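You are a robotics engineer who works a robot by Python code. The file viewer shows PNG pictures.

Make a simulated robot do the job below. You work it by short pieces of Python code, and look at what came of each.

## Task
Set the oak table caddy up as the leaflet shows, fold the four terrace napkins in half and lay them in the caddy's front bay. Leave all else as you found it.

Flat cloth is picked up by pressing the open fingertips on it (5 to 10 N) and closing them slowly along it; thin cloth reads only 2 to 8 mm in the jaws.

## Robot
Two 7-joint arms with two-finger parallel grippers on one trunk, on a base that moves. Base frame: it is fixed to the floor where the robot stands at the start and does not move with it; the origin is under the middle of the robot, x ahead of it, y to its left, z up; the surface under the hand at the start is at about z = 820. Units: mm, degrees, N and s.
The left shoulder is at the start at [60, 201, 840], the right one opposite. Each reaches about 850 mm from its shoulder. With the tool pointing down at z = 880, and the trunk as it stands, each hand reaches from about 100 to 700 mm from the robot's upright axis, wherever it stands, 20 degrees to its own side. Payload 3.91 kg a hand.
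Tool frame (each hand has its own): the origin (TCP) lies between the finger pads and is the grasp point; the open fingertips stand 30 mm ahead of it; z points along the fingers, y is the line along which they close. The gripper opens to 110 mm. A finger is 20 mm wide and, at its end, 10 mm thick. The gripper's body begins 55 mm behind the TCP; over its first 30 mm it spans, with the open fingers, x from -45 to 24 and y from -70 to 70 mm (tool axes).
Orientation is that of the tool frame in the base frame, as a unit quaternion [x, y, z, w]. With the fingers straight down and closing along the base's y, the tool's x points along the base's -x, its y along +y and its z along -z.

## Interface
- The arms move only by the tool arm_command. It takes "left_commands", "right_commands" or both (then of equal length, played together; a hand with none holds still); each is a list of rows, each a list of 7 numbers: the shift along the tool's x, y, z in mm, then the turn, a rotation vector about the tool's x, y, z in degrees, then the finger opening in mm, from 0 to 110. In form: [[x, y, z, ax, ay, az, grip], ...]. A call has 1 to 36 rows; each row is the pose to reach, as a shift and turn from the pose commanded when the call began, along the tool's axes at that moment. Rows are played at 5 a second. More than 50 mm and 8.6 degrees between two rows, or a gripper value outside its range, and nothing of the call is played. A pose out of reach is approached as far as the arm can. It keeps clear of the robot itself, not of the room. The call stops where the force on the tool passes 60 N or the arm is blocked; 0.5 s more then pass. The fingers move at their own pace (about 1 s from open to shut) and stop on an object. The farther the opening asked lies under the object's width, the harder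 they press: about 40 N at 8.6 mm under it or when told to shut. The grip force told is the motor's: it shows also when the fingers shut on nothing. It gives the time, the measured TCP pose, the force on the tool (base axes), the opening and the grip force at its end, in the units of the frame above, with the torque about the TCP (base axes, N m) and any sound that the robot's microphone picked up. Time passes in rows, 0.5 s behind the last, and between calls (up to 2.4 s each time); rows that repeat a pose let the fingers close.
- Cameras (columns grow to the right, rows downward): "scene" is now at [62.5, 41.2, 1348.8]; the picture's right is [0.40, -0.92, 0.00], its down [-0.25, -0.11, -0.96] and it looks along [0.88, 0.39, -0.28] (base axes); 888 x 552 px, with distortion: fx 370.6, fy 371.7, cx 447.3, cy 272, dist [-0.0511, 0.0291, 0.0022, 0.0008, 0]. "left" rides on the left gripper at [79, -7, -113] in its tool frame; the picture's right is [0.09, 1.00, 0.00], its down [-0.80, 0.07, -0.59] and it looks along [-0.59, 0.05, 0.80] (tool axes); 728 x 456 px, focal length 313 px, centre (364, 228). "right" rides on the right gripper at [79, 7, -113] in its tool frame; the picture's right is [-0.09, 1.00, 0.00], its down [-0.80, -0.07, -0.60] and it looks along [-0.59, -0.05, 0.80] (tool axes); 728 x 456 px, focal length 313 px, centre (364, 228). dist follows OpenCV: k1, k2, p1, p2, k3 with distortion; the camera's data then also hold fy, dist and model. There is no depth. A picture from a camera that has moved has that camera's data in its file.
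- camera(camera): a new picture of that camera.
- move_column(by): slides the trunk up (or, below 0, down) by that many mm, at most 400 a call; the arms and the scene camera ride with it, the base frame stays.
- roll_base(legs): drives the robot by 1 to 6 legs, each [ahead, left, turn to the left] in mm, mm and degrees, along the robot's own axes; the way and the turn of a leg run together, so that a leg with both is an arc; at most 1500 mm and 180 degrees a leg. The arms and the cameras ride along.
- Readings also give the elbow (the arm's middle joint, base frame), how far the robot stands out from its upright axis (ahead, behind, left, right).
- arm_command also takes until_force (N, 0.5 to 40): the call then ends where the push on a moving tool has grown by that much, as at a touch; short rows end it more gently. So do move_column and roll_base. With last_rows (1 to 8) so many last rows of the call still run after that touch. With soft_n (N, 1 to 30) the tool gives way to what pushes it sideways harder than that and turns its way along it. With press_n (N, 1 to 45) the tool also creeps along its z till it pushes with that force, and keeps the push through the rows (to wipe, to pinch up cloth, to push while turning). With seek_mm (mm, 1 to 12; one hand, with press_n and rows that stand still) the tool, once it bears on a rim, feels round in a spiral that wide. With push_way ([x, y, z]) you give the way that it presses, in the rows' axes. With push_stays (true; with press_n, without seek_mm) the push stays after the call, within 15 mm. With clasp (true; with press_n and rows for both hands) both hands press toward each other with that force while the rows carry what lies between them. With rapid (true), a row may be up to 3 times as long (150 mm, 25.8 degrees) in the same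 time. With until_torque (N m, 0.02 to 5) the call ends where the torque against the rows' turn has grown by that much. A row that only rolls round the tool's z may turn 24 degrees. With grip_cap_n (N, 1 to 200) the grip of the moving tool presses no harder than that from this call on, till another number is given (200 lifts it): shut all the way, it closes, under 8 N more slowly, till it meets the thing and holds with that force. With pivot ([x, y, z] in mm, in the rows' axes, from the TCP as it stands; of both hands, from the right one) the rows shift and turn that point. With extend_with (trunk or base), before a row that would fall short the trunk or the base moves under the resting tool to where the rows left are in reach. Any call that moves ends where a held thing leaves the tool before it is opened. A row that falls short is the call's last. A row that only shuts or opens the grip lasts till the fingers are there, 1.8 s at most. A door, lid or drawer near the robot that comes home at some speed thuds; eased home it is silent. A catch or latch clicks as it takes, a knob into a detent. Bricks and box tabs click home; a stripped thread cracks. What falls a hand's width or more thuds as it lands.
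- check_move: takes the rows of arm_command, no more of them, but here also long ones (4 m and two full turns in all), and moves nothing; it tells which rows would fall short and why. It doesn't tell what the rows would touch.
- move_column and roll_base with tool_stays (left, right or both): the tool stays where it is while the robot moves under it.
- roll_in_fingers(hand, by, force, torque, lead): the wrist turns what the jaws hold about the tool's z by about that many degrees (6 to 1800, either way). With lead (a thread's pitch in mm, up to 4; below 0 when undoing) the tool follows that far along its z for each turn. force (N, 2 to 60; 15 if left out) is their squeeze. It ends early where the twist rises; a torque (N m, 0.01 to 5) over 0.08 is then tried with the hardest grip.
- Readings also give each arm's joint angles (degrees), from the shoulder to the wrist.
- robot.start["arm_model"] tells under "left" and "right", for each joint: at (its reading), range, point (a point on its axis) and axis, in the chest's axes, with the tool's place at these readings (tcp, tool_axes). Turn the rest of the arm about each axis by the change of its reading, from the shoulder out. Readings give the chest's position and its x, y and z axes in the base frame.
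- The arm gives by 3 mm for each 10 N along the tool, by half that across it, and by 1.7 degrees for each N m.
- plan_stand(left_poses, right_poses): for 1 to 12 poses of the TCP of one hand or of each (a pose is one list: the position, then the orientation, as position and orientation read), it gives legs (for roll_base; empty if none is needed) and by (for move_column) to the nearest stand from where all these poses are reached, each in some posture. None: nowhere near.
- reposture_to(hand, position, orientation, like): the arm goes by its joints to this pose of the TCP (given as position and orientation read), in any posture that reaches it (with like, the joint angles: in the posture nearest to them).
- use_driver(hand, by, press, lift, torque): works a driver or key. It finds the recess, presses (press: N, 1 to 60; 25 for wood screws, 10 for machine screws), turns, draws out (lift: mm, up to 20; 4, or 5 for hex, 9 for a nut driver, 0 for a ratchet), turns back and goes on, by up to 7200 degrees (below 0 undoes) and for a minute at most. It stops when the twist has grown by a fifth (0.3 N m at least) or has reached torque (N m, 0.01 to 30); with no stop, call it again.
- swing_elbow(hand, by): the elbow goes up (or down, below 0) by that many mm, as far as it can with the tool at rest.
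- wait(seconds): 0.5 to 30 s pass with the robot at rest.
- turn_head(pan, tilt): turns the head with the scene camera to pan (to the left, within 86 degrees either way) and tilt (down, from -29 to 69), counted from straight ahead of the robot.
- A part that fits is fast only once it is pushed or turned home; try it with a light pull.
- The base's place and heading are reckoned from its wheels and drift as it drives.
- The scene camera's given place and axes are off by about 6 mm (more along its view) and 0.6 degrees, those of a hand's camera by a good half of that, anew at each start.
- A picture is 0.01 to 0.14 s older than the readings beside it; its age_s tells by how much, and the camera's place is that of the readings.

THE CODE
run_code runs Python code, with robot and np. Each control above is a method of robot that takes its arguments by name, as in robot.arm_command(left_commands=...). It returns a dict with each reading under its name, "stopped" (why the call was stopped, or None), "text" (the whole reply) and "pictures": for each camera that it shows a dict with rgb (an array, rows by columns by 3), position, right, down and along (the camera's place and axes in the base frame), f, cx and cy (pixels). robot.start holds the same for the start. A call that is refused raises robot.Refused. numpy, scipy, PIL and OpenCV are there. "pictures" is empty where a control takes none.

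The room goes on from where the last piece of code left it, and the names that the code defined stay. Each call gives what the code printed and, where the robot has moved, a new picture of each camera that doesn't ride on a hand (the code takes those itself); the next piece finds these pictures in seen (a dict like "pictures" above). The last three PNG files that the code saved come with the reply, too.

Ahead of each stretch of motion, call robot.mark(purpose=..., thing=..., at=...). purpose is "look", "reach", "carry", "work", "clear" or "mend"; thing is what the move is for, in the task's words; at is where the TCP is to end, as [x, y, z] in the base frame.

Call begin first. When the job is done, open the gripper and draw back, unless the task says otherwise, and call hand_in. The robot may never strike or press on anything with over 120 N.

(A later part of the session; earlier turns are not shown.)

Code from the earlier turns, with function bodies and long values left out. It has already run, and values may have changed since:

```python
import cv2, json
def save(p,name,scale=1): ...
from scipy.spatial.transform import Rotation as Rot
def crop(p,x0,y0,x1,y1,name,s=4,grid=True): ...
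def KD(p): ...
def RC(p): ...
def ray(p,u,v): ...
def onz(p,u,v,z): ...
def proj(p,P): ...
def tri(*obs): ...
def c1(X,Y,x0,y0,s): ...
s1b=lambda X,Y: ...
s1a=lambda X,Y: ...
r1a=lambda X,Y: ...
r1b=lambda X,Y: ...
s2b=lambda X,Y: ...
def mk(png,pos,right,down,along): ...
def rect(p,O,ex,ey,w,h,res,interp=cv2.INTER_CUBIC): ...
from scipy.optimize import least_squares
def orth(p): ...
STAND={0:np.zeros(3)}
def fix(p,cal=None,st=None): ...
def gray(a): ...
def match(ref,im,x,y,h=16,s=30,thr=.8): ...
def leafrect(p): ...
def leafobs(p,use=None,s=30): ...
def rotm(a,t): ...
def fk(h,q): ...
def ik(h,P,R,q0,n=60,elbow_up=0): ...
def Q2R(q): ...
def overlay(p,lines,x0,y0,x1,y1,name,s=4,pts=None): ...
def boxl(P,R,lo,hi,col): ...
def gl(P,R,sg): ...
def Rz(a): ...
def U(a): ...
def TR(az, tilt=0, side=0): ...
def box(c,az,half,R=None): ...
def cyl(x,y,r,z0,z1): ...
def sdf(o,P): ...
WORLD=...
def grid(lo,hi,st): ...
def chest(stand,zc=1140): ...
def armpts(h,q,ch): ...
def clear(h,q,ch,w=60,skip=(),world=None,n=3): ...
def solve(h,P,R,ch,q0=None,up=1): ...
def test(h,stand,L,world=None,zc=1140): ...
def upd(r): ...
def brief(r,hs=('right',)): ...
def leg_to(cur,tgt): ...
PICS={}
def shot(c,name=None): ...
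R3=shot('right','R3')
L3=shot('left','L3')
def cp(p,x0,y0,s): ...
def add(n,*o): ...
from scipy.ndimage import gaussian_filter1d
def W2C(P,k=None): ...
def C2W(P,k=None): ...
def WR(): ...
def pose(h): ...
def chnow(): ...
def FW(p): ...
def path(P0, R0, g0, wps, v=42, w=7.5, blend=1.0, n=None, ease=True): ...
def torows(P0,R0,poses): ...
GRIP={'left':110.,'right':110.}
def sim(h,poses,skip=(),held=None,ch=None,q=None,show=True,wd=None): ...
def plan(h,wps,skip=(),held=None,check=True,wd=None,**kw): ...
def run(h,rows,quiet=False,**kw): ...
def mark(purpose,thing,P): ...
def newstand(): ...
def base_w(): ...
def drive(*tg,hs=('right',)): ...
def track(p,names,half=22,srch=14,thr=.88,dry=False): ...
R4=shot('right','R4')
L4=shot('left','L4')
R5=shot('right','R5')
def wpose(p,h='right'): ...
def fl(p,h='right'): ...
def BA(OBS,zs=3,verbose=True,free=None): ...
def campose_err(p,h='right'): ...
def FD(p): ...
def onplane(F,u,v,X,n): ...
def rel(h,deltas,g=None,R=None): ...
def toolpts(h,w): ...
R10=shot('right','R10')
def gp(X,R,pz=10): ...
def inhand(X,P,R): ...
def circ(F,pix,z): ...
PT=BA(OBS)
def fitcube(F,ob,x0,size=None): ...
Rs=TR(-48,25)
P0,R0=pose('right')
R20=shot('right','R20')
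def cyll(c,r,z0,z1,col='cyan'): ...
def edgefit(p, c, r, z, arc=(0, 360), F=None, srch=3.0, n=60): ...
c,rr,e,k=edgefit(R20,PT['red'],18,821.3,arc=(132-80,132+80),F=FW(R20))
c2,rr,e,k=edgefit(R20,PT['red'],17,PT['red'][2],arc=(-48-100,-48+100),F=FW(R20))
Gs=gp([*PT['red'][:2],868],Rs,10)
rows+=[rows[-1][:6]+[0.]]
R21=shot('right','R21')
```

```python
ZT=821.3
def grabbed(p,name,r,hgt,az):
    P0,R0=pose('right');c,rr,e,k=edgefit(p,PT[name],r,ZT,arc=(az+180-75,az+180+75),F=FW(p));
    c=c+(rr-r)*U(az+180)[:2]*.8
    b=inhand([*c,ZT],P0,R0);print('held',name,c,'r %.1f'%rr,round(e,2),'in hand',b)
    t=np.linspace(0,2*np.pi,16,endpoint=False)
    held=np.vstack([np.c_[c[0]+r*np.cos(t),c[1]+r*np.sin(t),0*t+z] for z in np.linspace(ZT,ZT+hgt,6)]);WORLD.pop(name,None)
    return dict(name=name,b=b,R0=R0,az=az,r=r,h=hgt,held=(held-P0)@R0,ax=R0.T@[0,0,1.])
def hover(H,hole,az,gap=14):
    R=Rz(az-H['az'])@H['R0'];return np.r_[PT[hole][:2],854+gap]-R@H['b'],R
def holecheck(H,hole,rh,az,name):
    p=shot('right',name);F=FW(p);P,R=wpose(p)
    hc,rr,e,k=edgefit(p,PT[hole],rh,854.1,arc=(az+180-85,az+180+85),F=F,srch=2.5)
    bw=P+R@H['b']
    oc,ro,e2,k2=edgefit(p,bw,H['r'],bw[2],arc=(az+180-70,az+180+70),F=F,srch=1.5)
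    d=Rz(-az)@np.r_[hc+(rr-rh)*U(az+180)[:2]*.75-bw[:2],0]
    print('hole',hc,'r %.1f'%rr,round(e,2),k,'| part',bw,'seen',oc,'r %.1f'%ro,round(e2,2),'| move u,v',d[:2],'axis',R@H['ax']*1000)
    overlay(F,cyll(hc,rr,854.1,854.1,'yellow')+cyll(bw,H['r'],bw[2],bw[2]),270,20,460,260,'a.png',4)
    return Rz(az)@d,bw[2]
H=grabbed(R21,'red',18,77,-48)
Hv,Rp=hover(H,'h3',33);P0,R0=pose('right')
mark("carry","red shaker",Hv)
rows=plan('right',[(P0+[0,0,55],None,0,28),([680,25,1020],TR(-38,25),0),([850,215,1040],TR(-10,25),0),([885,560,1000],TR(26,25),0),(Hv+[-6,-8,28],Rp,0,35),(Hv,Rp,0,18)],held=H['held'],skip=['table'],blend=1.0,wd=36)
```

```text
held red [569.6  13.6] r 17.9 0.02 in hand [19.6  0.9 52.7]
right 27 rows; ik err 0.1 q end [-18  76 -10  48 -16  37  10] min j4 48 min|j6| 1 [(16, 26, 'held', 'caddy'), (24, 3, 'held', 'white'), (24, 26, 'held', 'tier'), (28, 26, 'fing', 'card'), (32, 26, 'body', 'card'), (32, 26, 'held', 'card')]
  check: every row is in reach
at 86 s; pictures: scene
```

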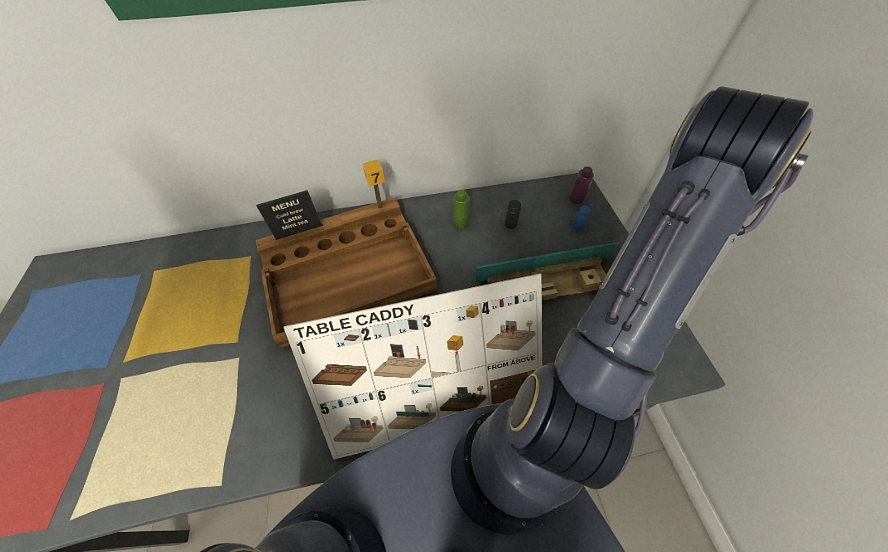

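```python
r=run('right',rows);dc,zb=holecheck(H,'h3',18.8,33,'R22')
```

```text
t 92.0 stopped: None base [230.0, 463.3, 19.6] chest z 1143.0
  right [909.7, 680.8, 924.9] [-0.278, 0.936, 0.057, 0.21] F [-0.7, -0.9, -1.5] T [0.12, -0.15, 0.02] w 35.2 18.5 q [-16.8, 74.6, -7.4, 49.7, -20.6, 37.0, 12.6]
   right joints allow a turn about the tool's z of : [190.0, -200.0]
   stops so far : 1
  world [903.8 674.6 924.9] elbow [628.0, 452.0, 1260.0]
hole [909.1 676.9] r 19.1 0.1 60 | part [907.5 677.4 868.8] seen [908.9 677.1] r 18.1 0.06 | move u,v [ 0.9 -1.3] axis [  -4.8    4.  1000. ]
at 92 s; pictures: scene, a.png
```

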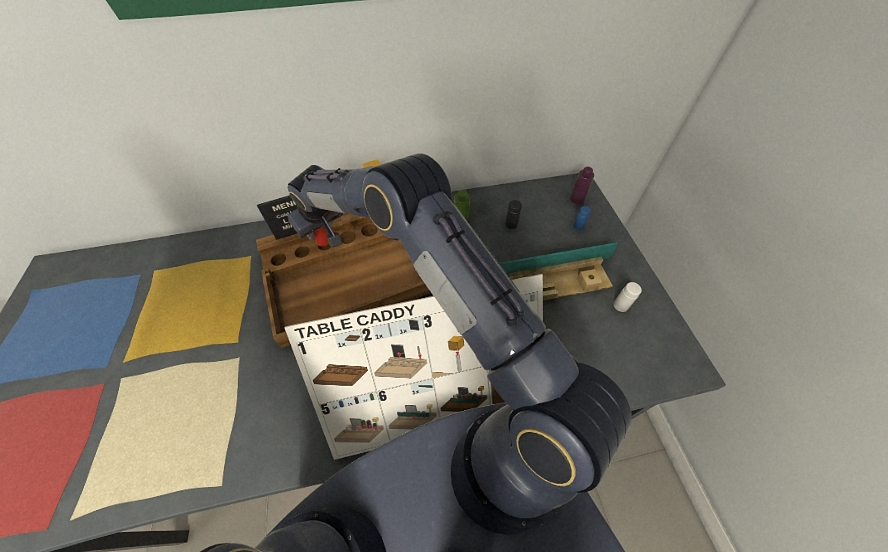

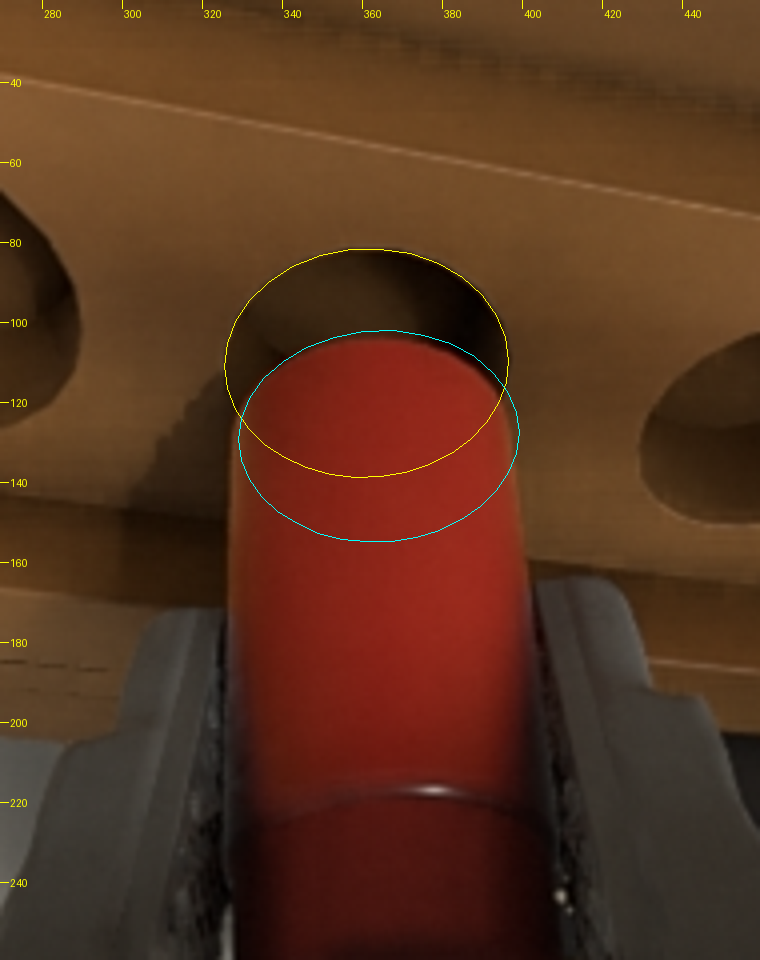

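```python
MNT={}
for h,ps in (('right',(R3,R4,R10)),('left',(L3,L4))):
    MNT[h]=(np.mean([campose_err(p,h) for p in ps],0),Rot.from_matrix([orth(p)@p[h+'R'] for p in ps]).mean().as_matrix())
print(MNT['right'][0],MNT['left'][0])
def wpose(p,h='right'):
    if p['cam']==h:
        R=orth(p).T@MNT[h][1];P=np.array(p['position'])-R@MNT[h][0]
    else: P,R=p[h+'P'],p[h+'R']
    return C2W(P,p['stand']),Rz(STAND[p['stand']][2])@R
print([ (wpose(p)[0]-C2W(p['rightP'],p['stand'])) for p in (R20,R21,PICS['R22'])])
def holecheck(H,hole,rh,az,name):
    p=shot('right',name);F=FW(p);P,R=wpose(p)
    hc,rr,e,k=edgefit(p,PT[hole],rh,854.1,arc=(az+180-85,az+180+85),F=F,srch=2.5)
    bw=P+R@H['b']
    oc,ro,e2,k2=edgefit(p,bw,H['r'],bw[2],arc=(az+180-70,az+180+70),F=F,srch=1.5)
    hc2=hc+(rr-rh)*U(az+180)[:2]*.75;oc2=oc+(ro-H['r'])*U(az+180)[:2]*.8
    d=Rz(-az)@np.r_[hc2-(bw[:2]+oc2)/2,0]
    print('hole',hc,'r %.1f'%rr,round(e,2),k,'| part',bw,'seen',oc2,'r %.1f'%ro,round(e2,2),'| move u,v',d[:2],'axis',R@H['ax']*1000)
    overlay(F,cyll(hc,rr,854.1,854.1,'yellow')+cyll(bw,H['r'],bw[2],bw[2]),270,20,460,260,'a.png',3)
    return Rz(az)@d,bw[2]
def grabbed(p,name,r,hgt,az):
    P0,R0=wpose(p);c,rr,e,k=edgefit(p,PT[name],r,ZT,arc=(az+180-75,az+180+75),F=FW(p));
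    c=c+(rr-r)*U(az+180)[:2]*.8
    b=inhand([*c,ZT],P0,R0);print('held',name,c,'r %.1f'%rr,round(e,2),'in hand',b)
    t=np.linspace(0,2*np.pi,16,endpoint=False)
    held=np.vstack([np.c_[c[0]+r*np.cos(t),c[1]+r*np.sin(t),0*t+z] for z in np.linspace(ZT,ZT+hgt,6)]);WORLD.pop(name,None)
    return dict(name=name,b=b,R0=R0,az=az,r=r,h=hgt,held=(held-P0)@R0,ax=R0.T@[0,0,1.])
H=grabbed(R21,'red',18,77,-48);dc,zb=holecheck(H,'h3',18.8,33,'R22')
def lower(dc,zb,thing,floor=828):
    P0,_=pose('right');mark("carry",thing,P0+[0,0,832-zb])
    zs=np.arange(5,zb-floor+5,5)
    r=run('right',rel('right',[dc+[0,0,-z] for z in zs]),until_force=5)
    p=shot('right');P,R=wpose(p);print('foot',P+R@H['b']);return p
p=lower(dc,zb,"red shaker");crop(p,270,20,460,260,'b.png',3)
```

```text
[  78.     7.1 -112. ] [  78.4   -6.8 -111.7]
[array([ 0.1,  1. , -0.4]), array([ 0. ,  0.9, -0.6]), array([ 0.3, -0.4, -0.3])]
held red [569.6  13.6] r 17.9 0.02 in hand [18.7  0.2 52.6]
hole [909.1 676.9] r 19.1 0.1 60 | part [908.7 676.9 869. ] seen [908.6 677. ] r 18.0 0.07 | move u,v [ 0.1 -0.3] axis [  -4.6    2.8 1000. ]
t 94.3 stopped: stopped in row 9 (right hand): the force on the tool changed by as much as was asked; the commanded pose now lies on the row's line, as far along as the tool got base [230.0, 463.3, 19.6] chest z 1142.9
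  right [910.5, 681.0, 889.9] [-0.278, 0.936, 0.058, 0.21] F [-0.2, -0.7, -0.8] T [0.14, -0.1, 0.03] w 35.2 19.2 q [-15.7, 78.5, -7.8, 48.3, -20.7, 34.2, 12.8]
   right joints allow a turn about the tool's z of : [190.0, -200.0]
   stops so far : 1
   stopped in row 9 (right hand) : the force on the tool changed by as much as was asked; the commanded pose now lies on the row's line, as far along as the tool got
  world [904.6 674.8 889.9] elbow [633.0, 457.0, 1237.0]
foot [909.4 677.1 834. ]
at 94 s; pictures: scene, a.png, b.png
```

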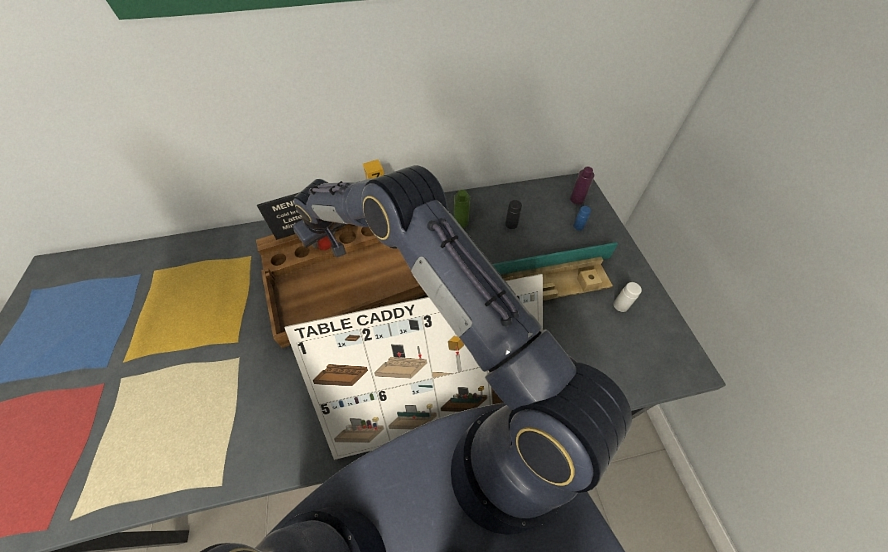

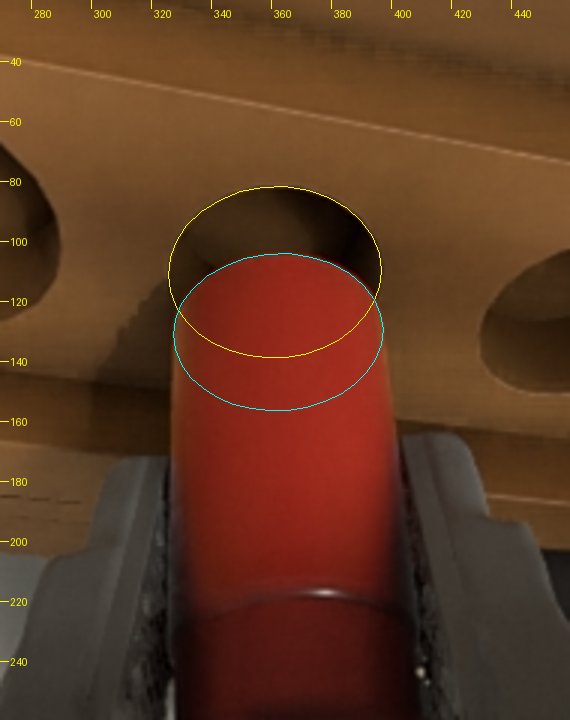

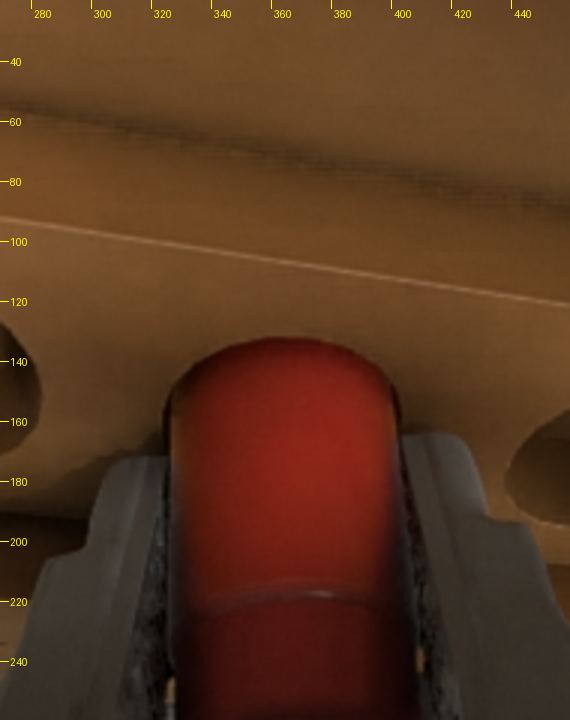

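```python
WORLD['red']=cyl(909,677,18,834,911)
WORLD.update(black=cyl(940.6,173.3,18,820,898),white=cyl(648,-28.7,18,820,899),blue=cyl(906,-12.5,15,820,888),green=cyl(962.4,311.4,21,820,933),purple=cyl(1010.5,-44.4,21,820,933))
Rs=TR(-14,30);Gs=gp([*PT['black'][:2],870],Rs,12)
P0,R0=pose('right')
GRIP['right']=48.
rows=rel('right',[[0,0,0]],g=48.)+plan('right',[(P0-R0[:,2]*55,None,48,25),([865,560,1010],TR(22,28),56),([905,260,1010],TR(-8,30),60),(Gs-Rs[:,2]*62,Rs,60)],skip=['red'],blend=1.0)
mark("reach","black shaker",Gs)
r=run('right',rows);R23=shot('right','R23')
overlay(FW(R23),fl(R23)+cyll(PT['black'],18,821,PT['black'][2]),250,0,480,260,'a.png',3)
```

```text
right 17 rows; ik err 0.2 q end [ 14  44 -23  88 -18  10  20] min j4 50 min|j6| 10 [(17, 0, 'fing', 'caddy'), (21, 16, 'fing', 'black'), (22, 0, 'fing', 'tier'), (33, 0, 'fing', 'card'), (37, 0, 'body', 'card'), (38, 0, 'body', 'red')]
  check: every row is in reach
t 99.4 stopped: None base [230.0, 463.3, 19.6] chest z 1143.0
  right [911.8, 188.1, 932.3] [0.115, 0.96, -0.029, 0.255] F [-1.0, -1.2, -1.1] T [0.13, -0.23, 0.08] w 59.2 0.1 q [14.1, 44.2, -23.1, 88.4, -15.9, 10.2, 18.0]
   right joints allow a turn about the tool's z of : [220.0, -230.0]
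   stops so far : 1
  world [904.4 181.9 932.3] elbow [614.0, 241.0, 1351.0]
at 99 s; pictures: scene, a.png
```

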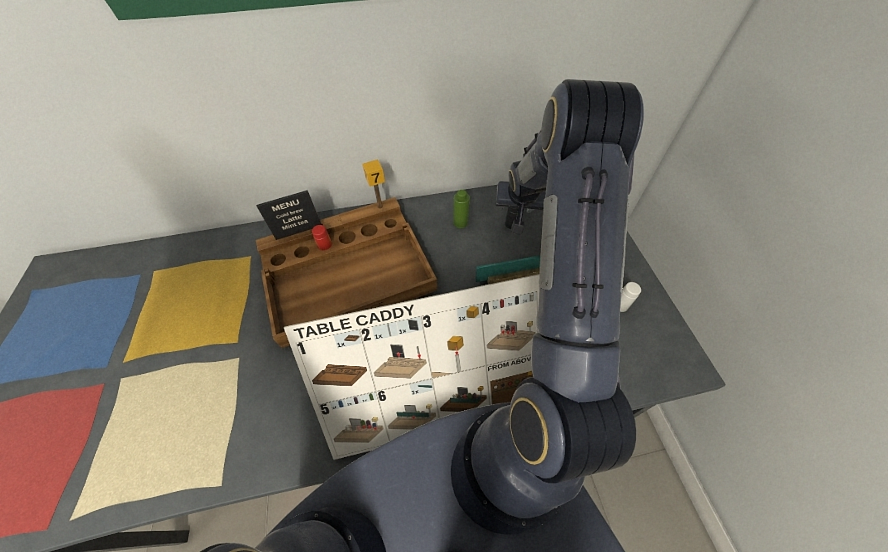

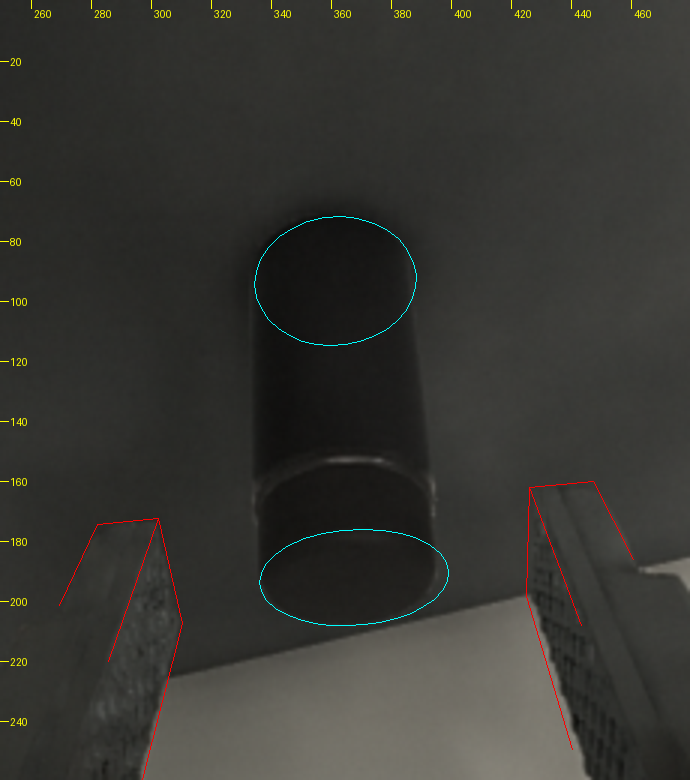

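```python
PT['black'][:2]+=(Rz(-14)@[0,-1.1,0])[:2]
Gs=gp([*PT['black'][:2],870],Rs,12)
rows=plan('right',[(Gs,Rs,52)],skip=['black'],v=22)
rows+=[rows[-1][:6]+[0.]]
r=run('right',rows);R24=shot('right','R24')
H=grabbed(R24,'black',18,77,-14);P,R=wpose(R24)
q=dict(FW(R24));q['rgb']=np.clip(q['rgb'].astype(float)*2.5,0,255).astype(np.uint8)
overlay(q,fl(R24)+cyll(P+R@H['b'],18,ZT,ZT),250,50,480,300,'a.png',4)
Hv,Rp=hover(H,'h2',18);P0,R0=pose('right')
rows=plan('right',[(P0+[-5,0,60],None,0,28),([905,250,1025],TR(-8,30),0),([868,620,1015],TR(18,30),0),(Hv+[-8,-8,50],Rp,0,35),(Hv,Rp,0,20)],held=H['held'],skip=['table'],blend=.9,wd=36)
```

```text
right 5 rows; ik err 0.2 q end [ 19  54 -21  78 -15  10  18] min j4 78 min|j6| 10 [(29, 4, 'body', 'black'), (29, 4, 'fing', 'table'), (37, 4, 'cam', 'divider'), (54, 4, 'wrist', 'black'), (58, 4, 'body', 'green'), (72, 4, 'cam', 'rack')]
  check: every row is in reach
t 102.6 stopped: None base [230.0, 463.3, 19.6] chest z 1143.0
  right [941.7, 179.6, 880.7] [0.119, 0.958, -0.031, 0.259] F [-1.0, -1.1, -0.9] T [0.16, -0.18, 0.09] w 35.2 19.9 q [18.9, 53.6, -20.7, 78.9, -14.9, 9.0, 17.5]
   right joints allow a turn about the tool's z of : [220.0, -230.0]
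   stops so far : 1
  world [934.3 173.3 880.7] elbow [646.0, 237.0, 1301.0]
held black [938.9 172.8] r 17.4 0.1 in hand [25.4  0.1 53.4]
right 22 rows; ik err 0.2 q end [-28  82 -21  42 -17  38  37] min j4 42 min|j6| 10 [(11, 17, 'held', 'red'), (12, 19, 'fing', 'red'), (16, 21, 'held', 'caddy'), (24, 21, 'held', 'tier'), (30, 21, 'fing', 'card'), (32, 21, 'held', 'card')]
  check: every row is in reach
at 103 s; pictures: scene, a.png
```

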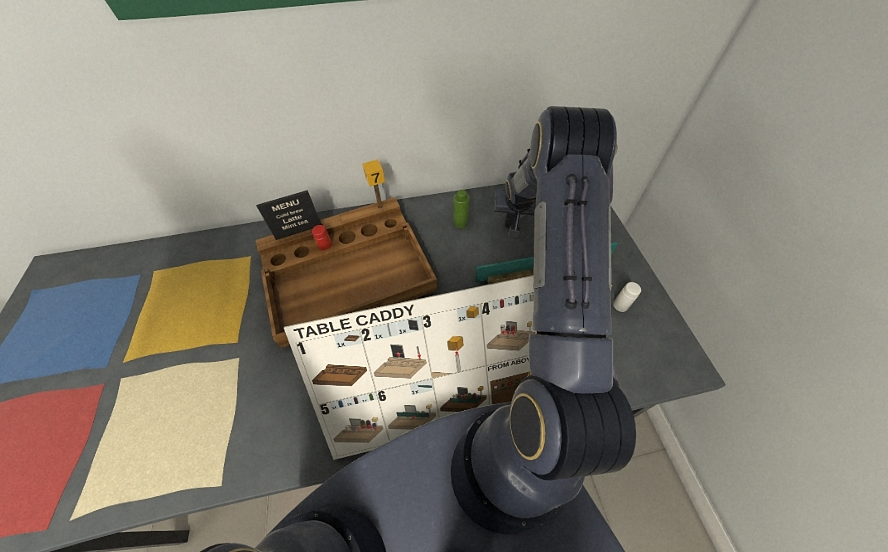

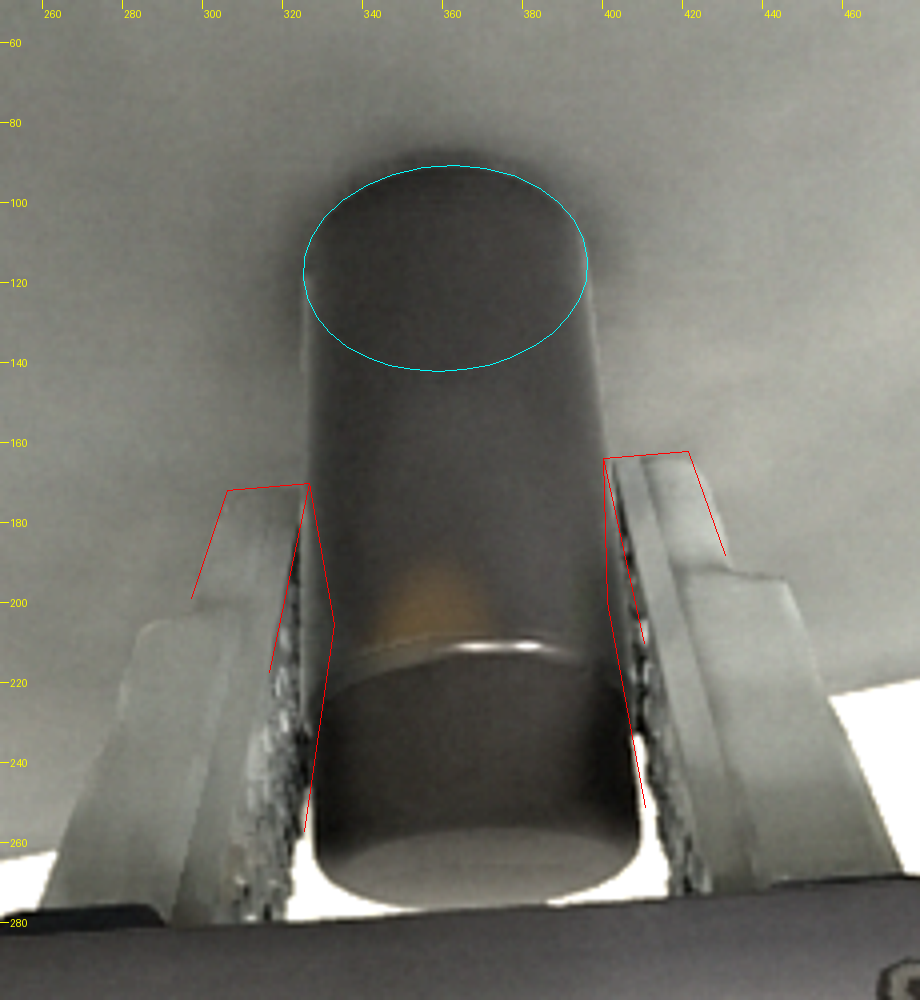

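```python
rows=plan('right',[(P0+[-5,0,60],None,0,28),([905,250,1025],TR(-8,30),0),([850,660,1015],TR(18,30),0),(Hv+[-8,-2,55],Rp,0,35),(Hv,Rp,0,20)],held=H['held'],skip=['table'],blend=.8,wd=36)
mark("carry","black shaker",Hv)
r=run('right',rows);dc,zb=holecheck(H,'h2',18.8,18,'R25')
```

```text
right 22 rows; ik err 0.1 q end [-28  82 -21  42 -17  38  37] min j4 42 min|j6| 10 [(12, 21, 'fing', 'red'), (16, 21, 'held', 'caddy'), (21, 17, 'held', 'red'), (24, 21, 'held', 'tier'), (30, 21, 'fing', 'card'), (32, 21, 'held', 'card')]
  check: every row is in reach
t 104.3 stopped: stopped in row 5 (right hand): the held thing left the tool; the commanded pose is now the measured one base [230.0, 463.3, 19.6] chest z 1143.0
  right [922.9, 225.8, 988.4] [0.087, 0.963, -0.024, 0.255] F [-0.7, -1.0, -0.9] T [0.12, -0.18, 0.06] w 15.2 0.0 q [7.5, 39.4, -23.8, 87.0, -16.5, 18.1, 17.9]
   right joints allow a turn about the tool's z of : [220.0, -230.0]
   stops so far : 1
   stopped in row 5 (right hand) : the held thing left the tool; the commanded pose is now the measured one
  world [915.6 219.6 988.4] elbow [592.0, 255.0, 1379.0]
Traceback (most recent call last):
  File "code57", line 4, in <module>
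    r=run('right',rows);dc,zb=holecheck(H,'h2',18.8,18,'R25')
                              ~~~~~~~~~^^^^^^^^^^^^^^^^^^^^^^
  File "code54", line 14, in holecheck
    hc,rr,e,k=edgefit(p,PT[hole],rh,854.1,arc=(az+180-85,az+180+85),F=F,srch=2.5)
              ~~~~~~~^^^^^^^^^^^^^^^^^^^^^^^^^^^^^^^^^^^^^^^^^^^^^^^^^^^^^^^^^^^^
  File "code50", line 13, in edgefit
    X=np.array(X);s=least_squares(lambda x:np.linalg.norm(X-x[:2],axis=1)-x[2],[*c,r],loss='cauchy',f_scale=.3);c=s.x[:2];r=s.x[2]
                    ~~~~~~~~~~~~~^^^^^^^^^^^^^^^^^^^^^^^^^^^^^^^^^^^^^^^^^^^^^^^^^^^^^^^^^^^^^^^^^^^^^^^^^^^^^^
  File "code50", line 13, in <lambda>
    X=np.array(X);s=least_squares(lambda x:np.linalg.norm(X-x[:2],axis=1)-x[2],[*c,r],loss='cauchy',f_scale=.3);c=s.x[:2];r=s.x[2]
                                                          ~^~~~~~
ValueError: operands could not be broadcast together with shapes (0,) (2,)
at 105 s; pictures: scene
```

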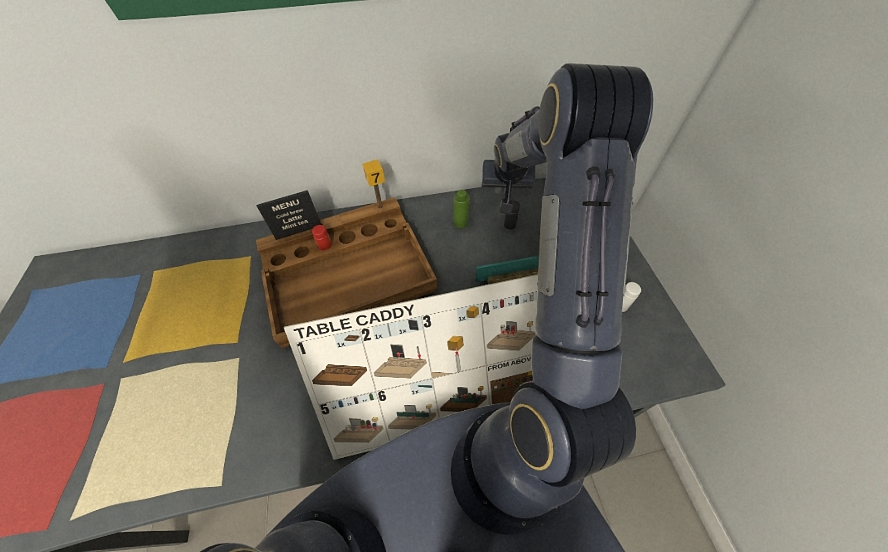

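```python
print(r['text']);print(np.round(rows[:6],1))
R25=shot('right','R25');S12=shot('scene','S12')
q=dict(FW(R25));q['rgb']=np.clip(q['rgb'].astype(float)*1.8,0,255).astype(np.uint8)
overlay(q,cyll(PT['black'],18,ZT,898),150,0,480,240,'a.png',3.5)
overlay(FW(S12),cyll(PT['black'],18,ZT,898),470,160,560,250,'b.png',9)
```

```text
t: 104.3
left_position: [369.2, 974.6, 1291.8]
left_orientation: [-0.171, 0.985, 0.0, -0.001]
left_force: [0.2, 0.1, 0.2]
left_ft_torque: [-0.01, 0.04, -0.01]
left_grip_width: 110.0
left_gripper_force: 0.0
left_joint angles: [20.7, -7.1, -1.3, 82.7, -18.8, 96.3, -25.2]
left_elbow: [148.0, 755.0, 1463.0]
right_position: [922.9, 225.8, 988.4]
right_orientation: [0.087, 0.963, -0.024, 0.255]
right_force: [-0.7, -1.0, -0.9]
right_ft_torque: [0.12, -0.18, 0.06]
right_grip_width: 15.2
right_gripper_force: 0.0
right_joint angles: [7.5, 39.4, -23.8, 87.0, -16.5, 18.1, 17.9]
right_elbow: [592.0, 255.0, 1379.0]
right joints allow a turn about the tool's z of: [220.0, -230.0]
trunk travel left (down, up): [-587.0, 3.0]
robot x, y, heading: [230.0, 463.3, 19.6]
stands out: [600.0, 290.0, 500.0, 500.0]
chest position: [230.6, 463.6, 1143.0]
chest axes: [[0.9425, 0.3342, -0.0014], [-0.3342, 0.9425, 0.0001], [0.0014, 0.0004, 1.0]]
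head pan, tilt: [-27.9, 55.1]
stops so far: 1
stopped in row 5 (right hand): the held thing left the tool; the commanded pose is now the measured one
[[  -5.8   -0.1  -12.3   -0.     0.    -0.     0. ]
 [ -16.8    1.4  -37.5   -0.1    0.    -0.2    0. ]
 [ -24.6   10.7  -65.3   -0.5    0.    -0.9    0. ]
 [ -28.3   30.3  -96.5   -1.4    0.1   -2.5    0. ]
 [ -28.7   55.3 -126.3   -2.5    0.2   -4.4    0. ]
 [ -23.4   85.6 -147.    -3.6    0.2   -6.5    0. ]]
at 105 s; pictures: a.png, b.png
```

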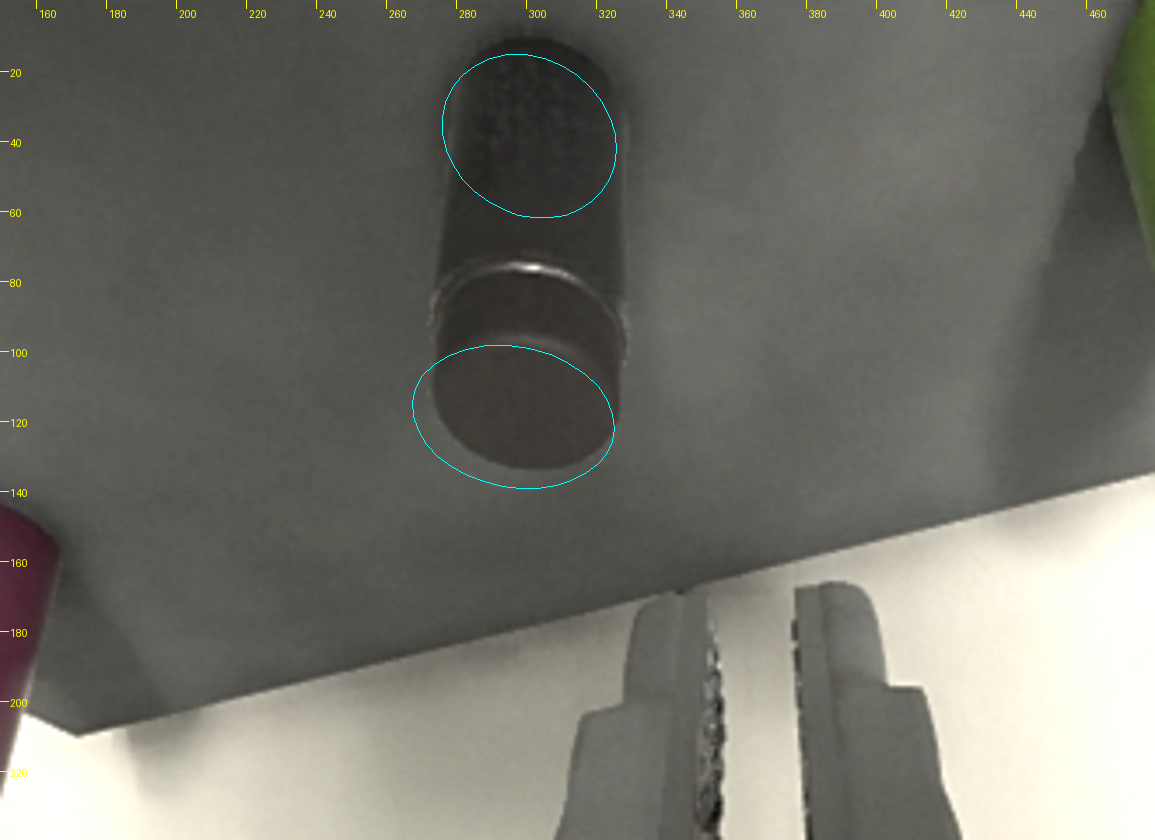

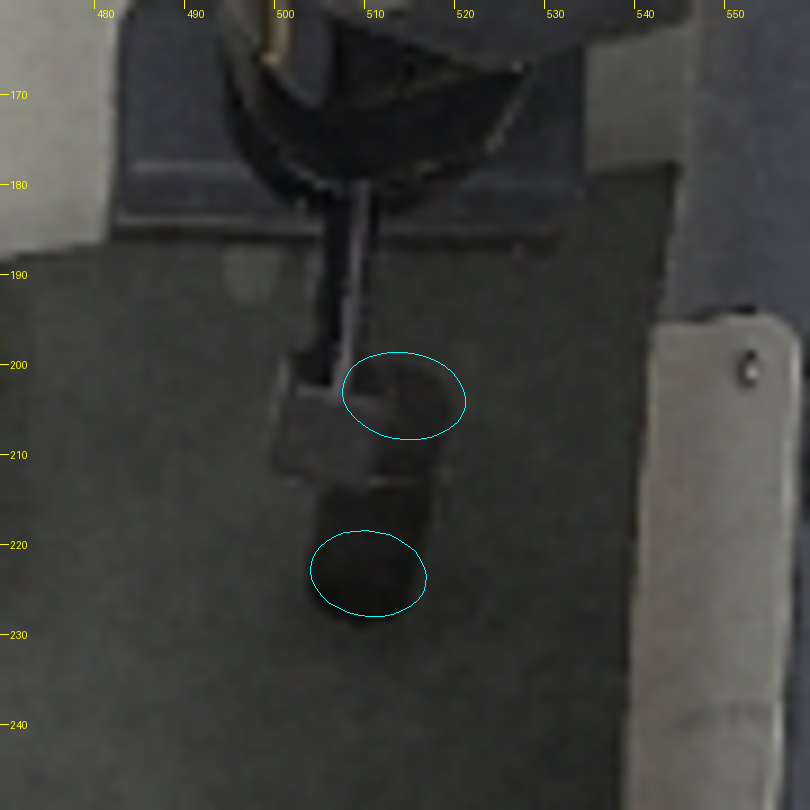

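```python
q=dict(R25);q['rgb']=np.clip(q['rgb'].astype(float)*1.8,0,255).astype(np.uint8)
c,rr,e,k=edgefit(q,[937,175],16,898,arc=(-100,90),F=FW(R25));print(c,rr,e)
PT['black'][:2]=c;WORLD['black']=cyl(*c,18,820,898)
Gs=gp([*c,869],Rs,10)
GRIP['right']=30.
mark("mend","black shaker",Gs)
rows=plan('right',[(Gs-Rs[:,2]*85+[0,3,8],Rs,62,20),(Gs-Rs[:,2]*45,Rs,60,25),(Gs,Rs,54,20)],skip=['black'],blend=.6)
rows+=[rows[-1][:6]+[0.]]
r=run('right',rows,grip_cap_n=200);R26=shot('right','R26')
H=grabbed(R26,'black',18,77,-14);P,R=wpose(R26)
q=dict(FW(R26));q['rgb']=np.clip(q['rgb'].astype(float)*2.5,0,255).astype(np.uint8)
overlay(q,fl(R26)+cyll(P+R@H['b'],18,ZT,ZT),250,50,480,300,'a.png',4)
```

```text
[937.7 176. ] 16.20703558246615 0.1451186610585946
right 9 rows; ik err 0.1 q end [ 18  54 -21  79 -15   9  18] min j4 79 min|j6| 9 [(26, 8, 'body', 'black'), (27, 8, 'fing', 'table'), (34, 8, 'cam', 'divider'), (51, 8, 'wrist', 'black'), (55, 7, 'body', 'green'), (63, 0, 'fing', 'green')]
  check: every row is in reach
t 107.3 stopped: None base [230.0, 463.3, 19.6] chest z 1143.0
  right [940.5, 183.5, 877.6] [0.116, 0.959, -0.031, 0.258] F [-0.5, -1.7, -1.1] T [0.11, -0.23, 0.07] w 34.8 40.3 q [18.4, 54.0, -21.0, 79.1, -14.9, 8.7, 17.6]
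   right joints allow a turn about the tool's z of : [220.0, -230.0]
   stops so far : 1
  world [933.1 177.2 877.6] elbow [647.0, 239.0, 1300.0]
held black [938.2 176.5] r 17.4 0.13 in hand [23.3  0.1 51. ]
at 107 s; pictures: scene, a.png
```

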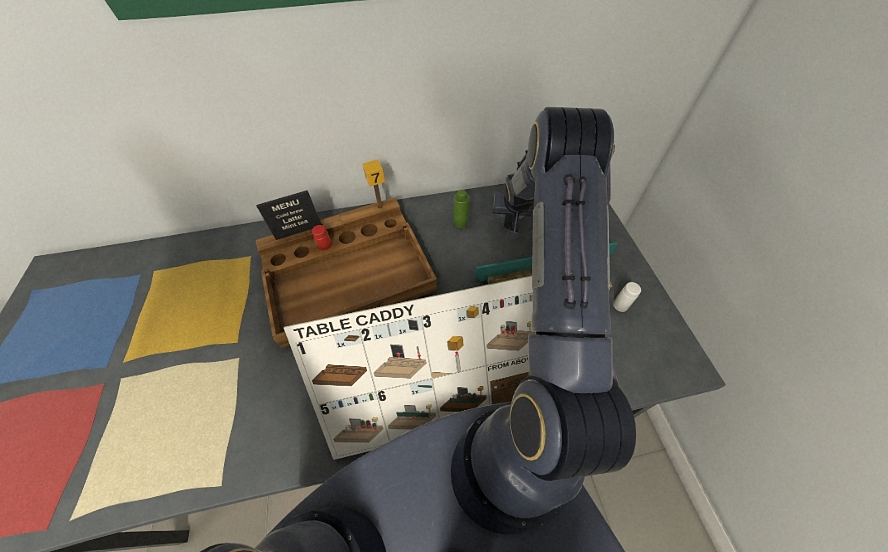

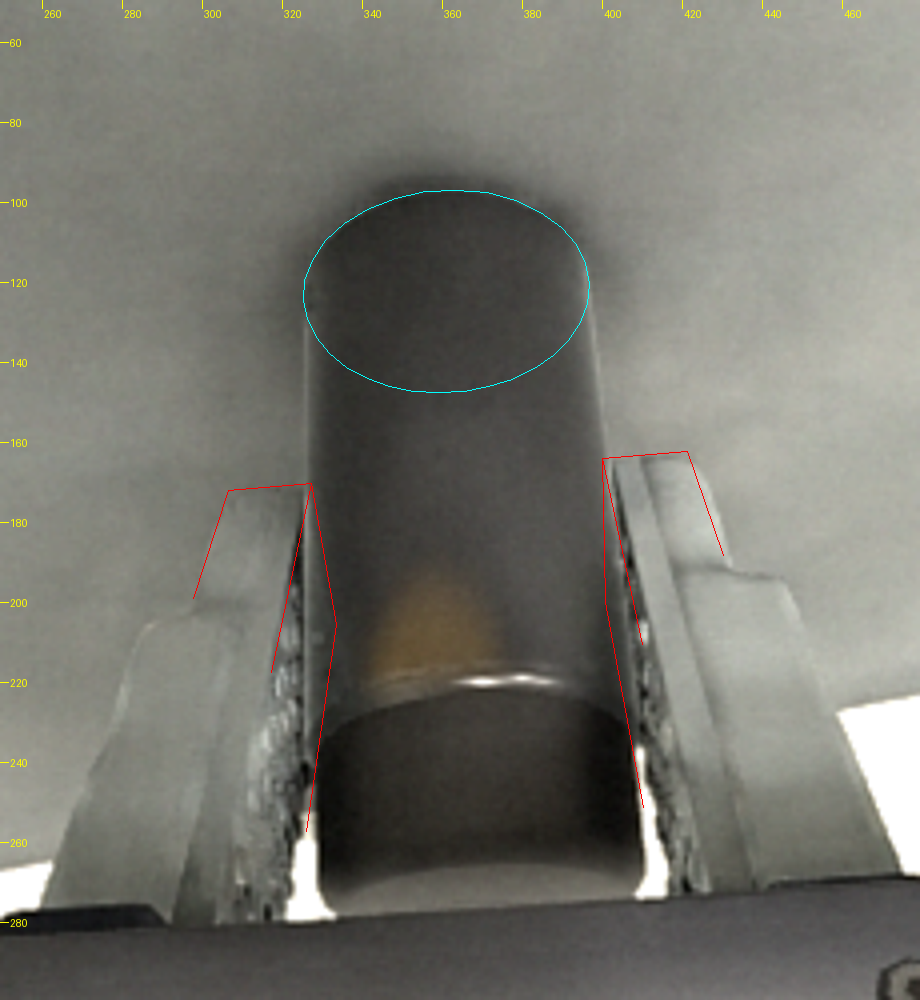

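```python
P0,R0=pose('right');mark("carry","black shaker",P0+[0,0,20])
r=run('right',rel('right',[[0,0,z] for z in (3,8,14,20)]));R27=shot('right','R27');P,R=wpose(R27)
q=dict(FW(R27));q['rgb']=np.clip(q['rgb'].astype(float)*2.5,0,255).astype(np.uint8)
overlay(q,fl(R27)+cyll(P+R@H['b'],18,(P+R@H['b'])[2],(P+R@H['b'])[2]),250,50,480,300,'a.png',4)
```

```text
t 108.5 stopped: None base [230.0, 463.3, 19.6] chest z 1143.0
  right [940.9, 184.0, 897.8] [0.116, 0.959, -0.03, 0.257] F [-0.7, -1.3, -2.1] T [0.15, -0.22, 0.08] w 34.8 39.8 q [17.6, 51.4, -20.9, 79.9, -14.9, 10.7, 17.2]
   right joints allow a turn about the tool's z of : [220.0, -230.0]
   stops so far : 1
  world [933.5 177.7 897.8] elbow [639.0, 238.0, 1314.0]
at 109 s; pictures: scene, a.png
```

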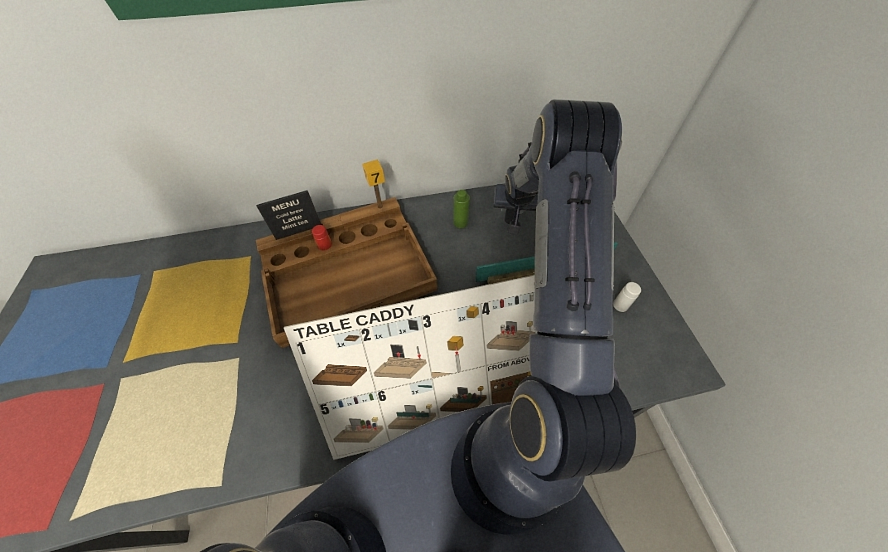

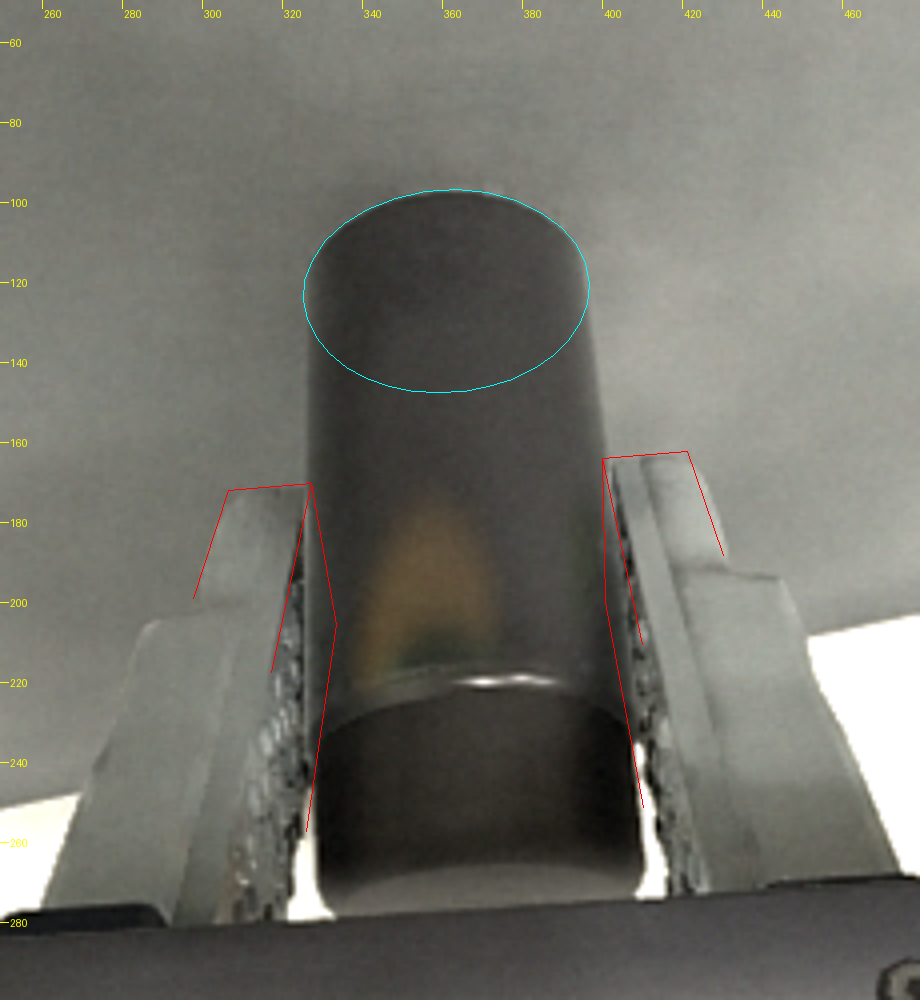

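```python
Hv,Rp=hover(H,'h2',18);P0,R0=pose('right')
rows=plan('right',[(P0+[-5,0,45],None,0,22),([905,250,1015],TR(-8,30),0),([850,660,1005],TR(18,30),0),(Hv+[-8,-2,55],Rp,0,30),(Hv,Rp,0,20)],held=H['held'],skip=['table'],blend=.9,wd=36,v=36)
mark("carry","black shaker",Hv)
r=run('right',rows)
if r['stopped'] is None: dc,zb=holecheck(H,'h2',18.8,18,'R28')
```

```text
right 24 rows; ik err 0.1 q end [-28  83 -21  42 -16  38  36] min j4 42 min|j6| 12 [(11, 23, 'fing', 'red'), (16, 23, 'held', 'caddy'), (20, 19, 'held', 'red'), (24, 23, 'held', 'tier'), (30, 23, 'fing', 'card'), (32, 6, 'held', 'green')]
  check: every row is in reach
t 114.5 stopped: None base [230.0, 463.3, 19.6] chest z 1143.0
  right [892.2, 737.8, 922.9] [-0.153, 0.954, 0.039, 0.256] F [-0.7, -0.9, -1.8] T [0.14, -0.19, 0.04] w 34.8 40.0 q [-29.0, 82.3, -22.5, 43.6, -14.8, 37.0, 35.9]
   right joints allow a turn about the tool's z of : [160.0, -220.0]
   stops so far : 1
  world [886.4 731.7 922.9] elbow [583.0, 520.0, 1241.0]
hole [892.1 734.8] r 19.0 0.12 60 | part [891.5 733.2 866.7] seen [891.7 733.3] r 18.2 0.07 | move u,v [0.8 1.3] axis [  -1.3    3.9 1000. ]
at 115 s; pictures: scene, a.png
```

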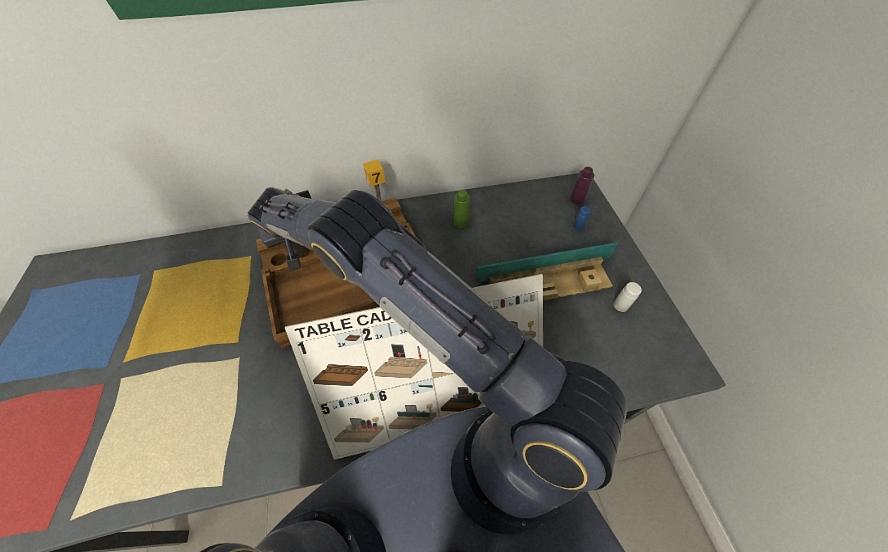

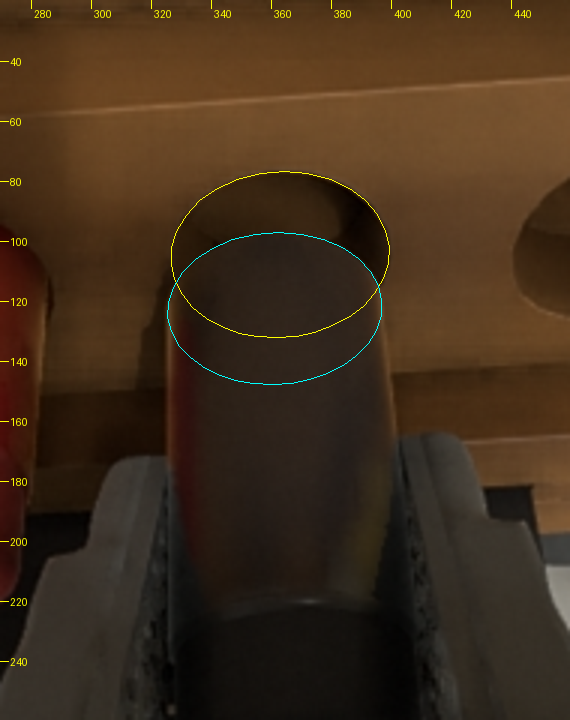

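```python
p=lower(dc-U(18)*.3,zb,"black shaker");crop(p,250,20,480,260,'b.png',3)
```

```text
t 116.8 stopped: stopped in row 8 (right hand): the force on the tool changed by as much as was asked; the commanded pose now lies on the row's line, as far along as the tool got base [230.0, 463.4, 19.6] chest z 1142.9
  right [892.9, 739.9, 889.7] [-0.153, 0.953, 0.04, 0.257] F [-0.5, -0.7, -0.2] T [0.19, -0.22, 0.04] w 34.8 39.9 q [-27.8, 86.4, -22.9, 41.2, -14.9, 35.1, 36.9]
   right joints allow a turn about the tool's z of : [160.0, -220.0]
   stops so far : 1
   stopped in row 8 (right hand) : the force on the tool changed by as much as was asked; the commanded pose now lies on the row's line, as far along as the tool got
  world [887.1 733.8 889.7] elbow [587.0, 526.0, 1217.0]
foot [892.2 735.2 833.5]
at 117 s; pictures: scene, b.png
```

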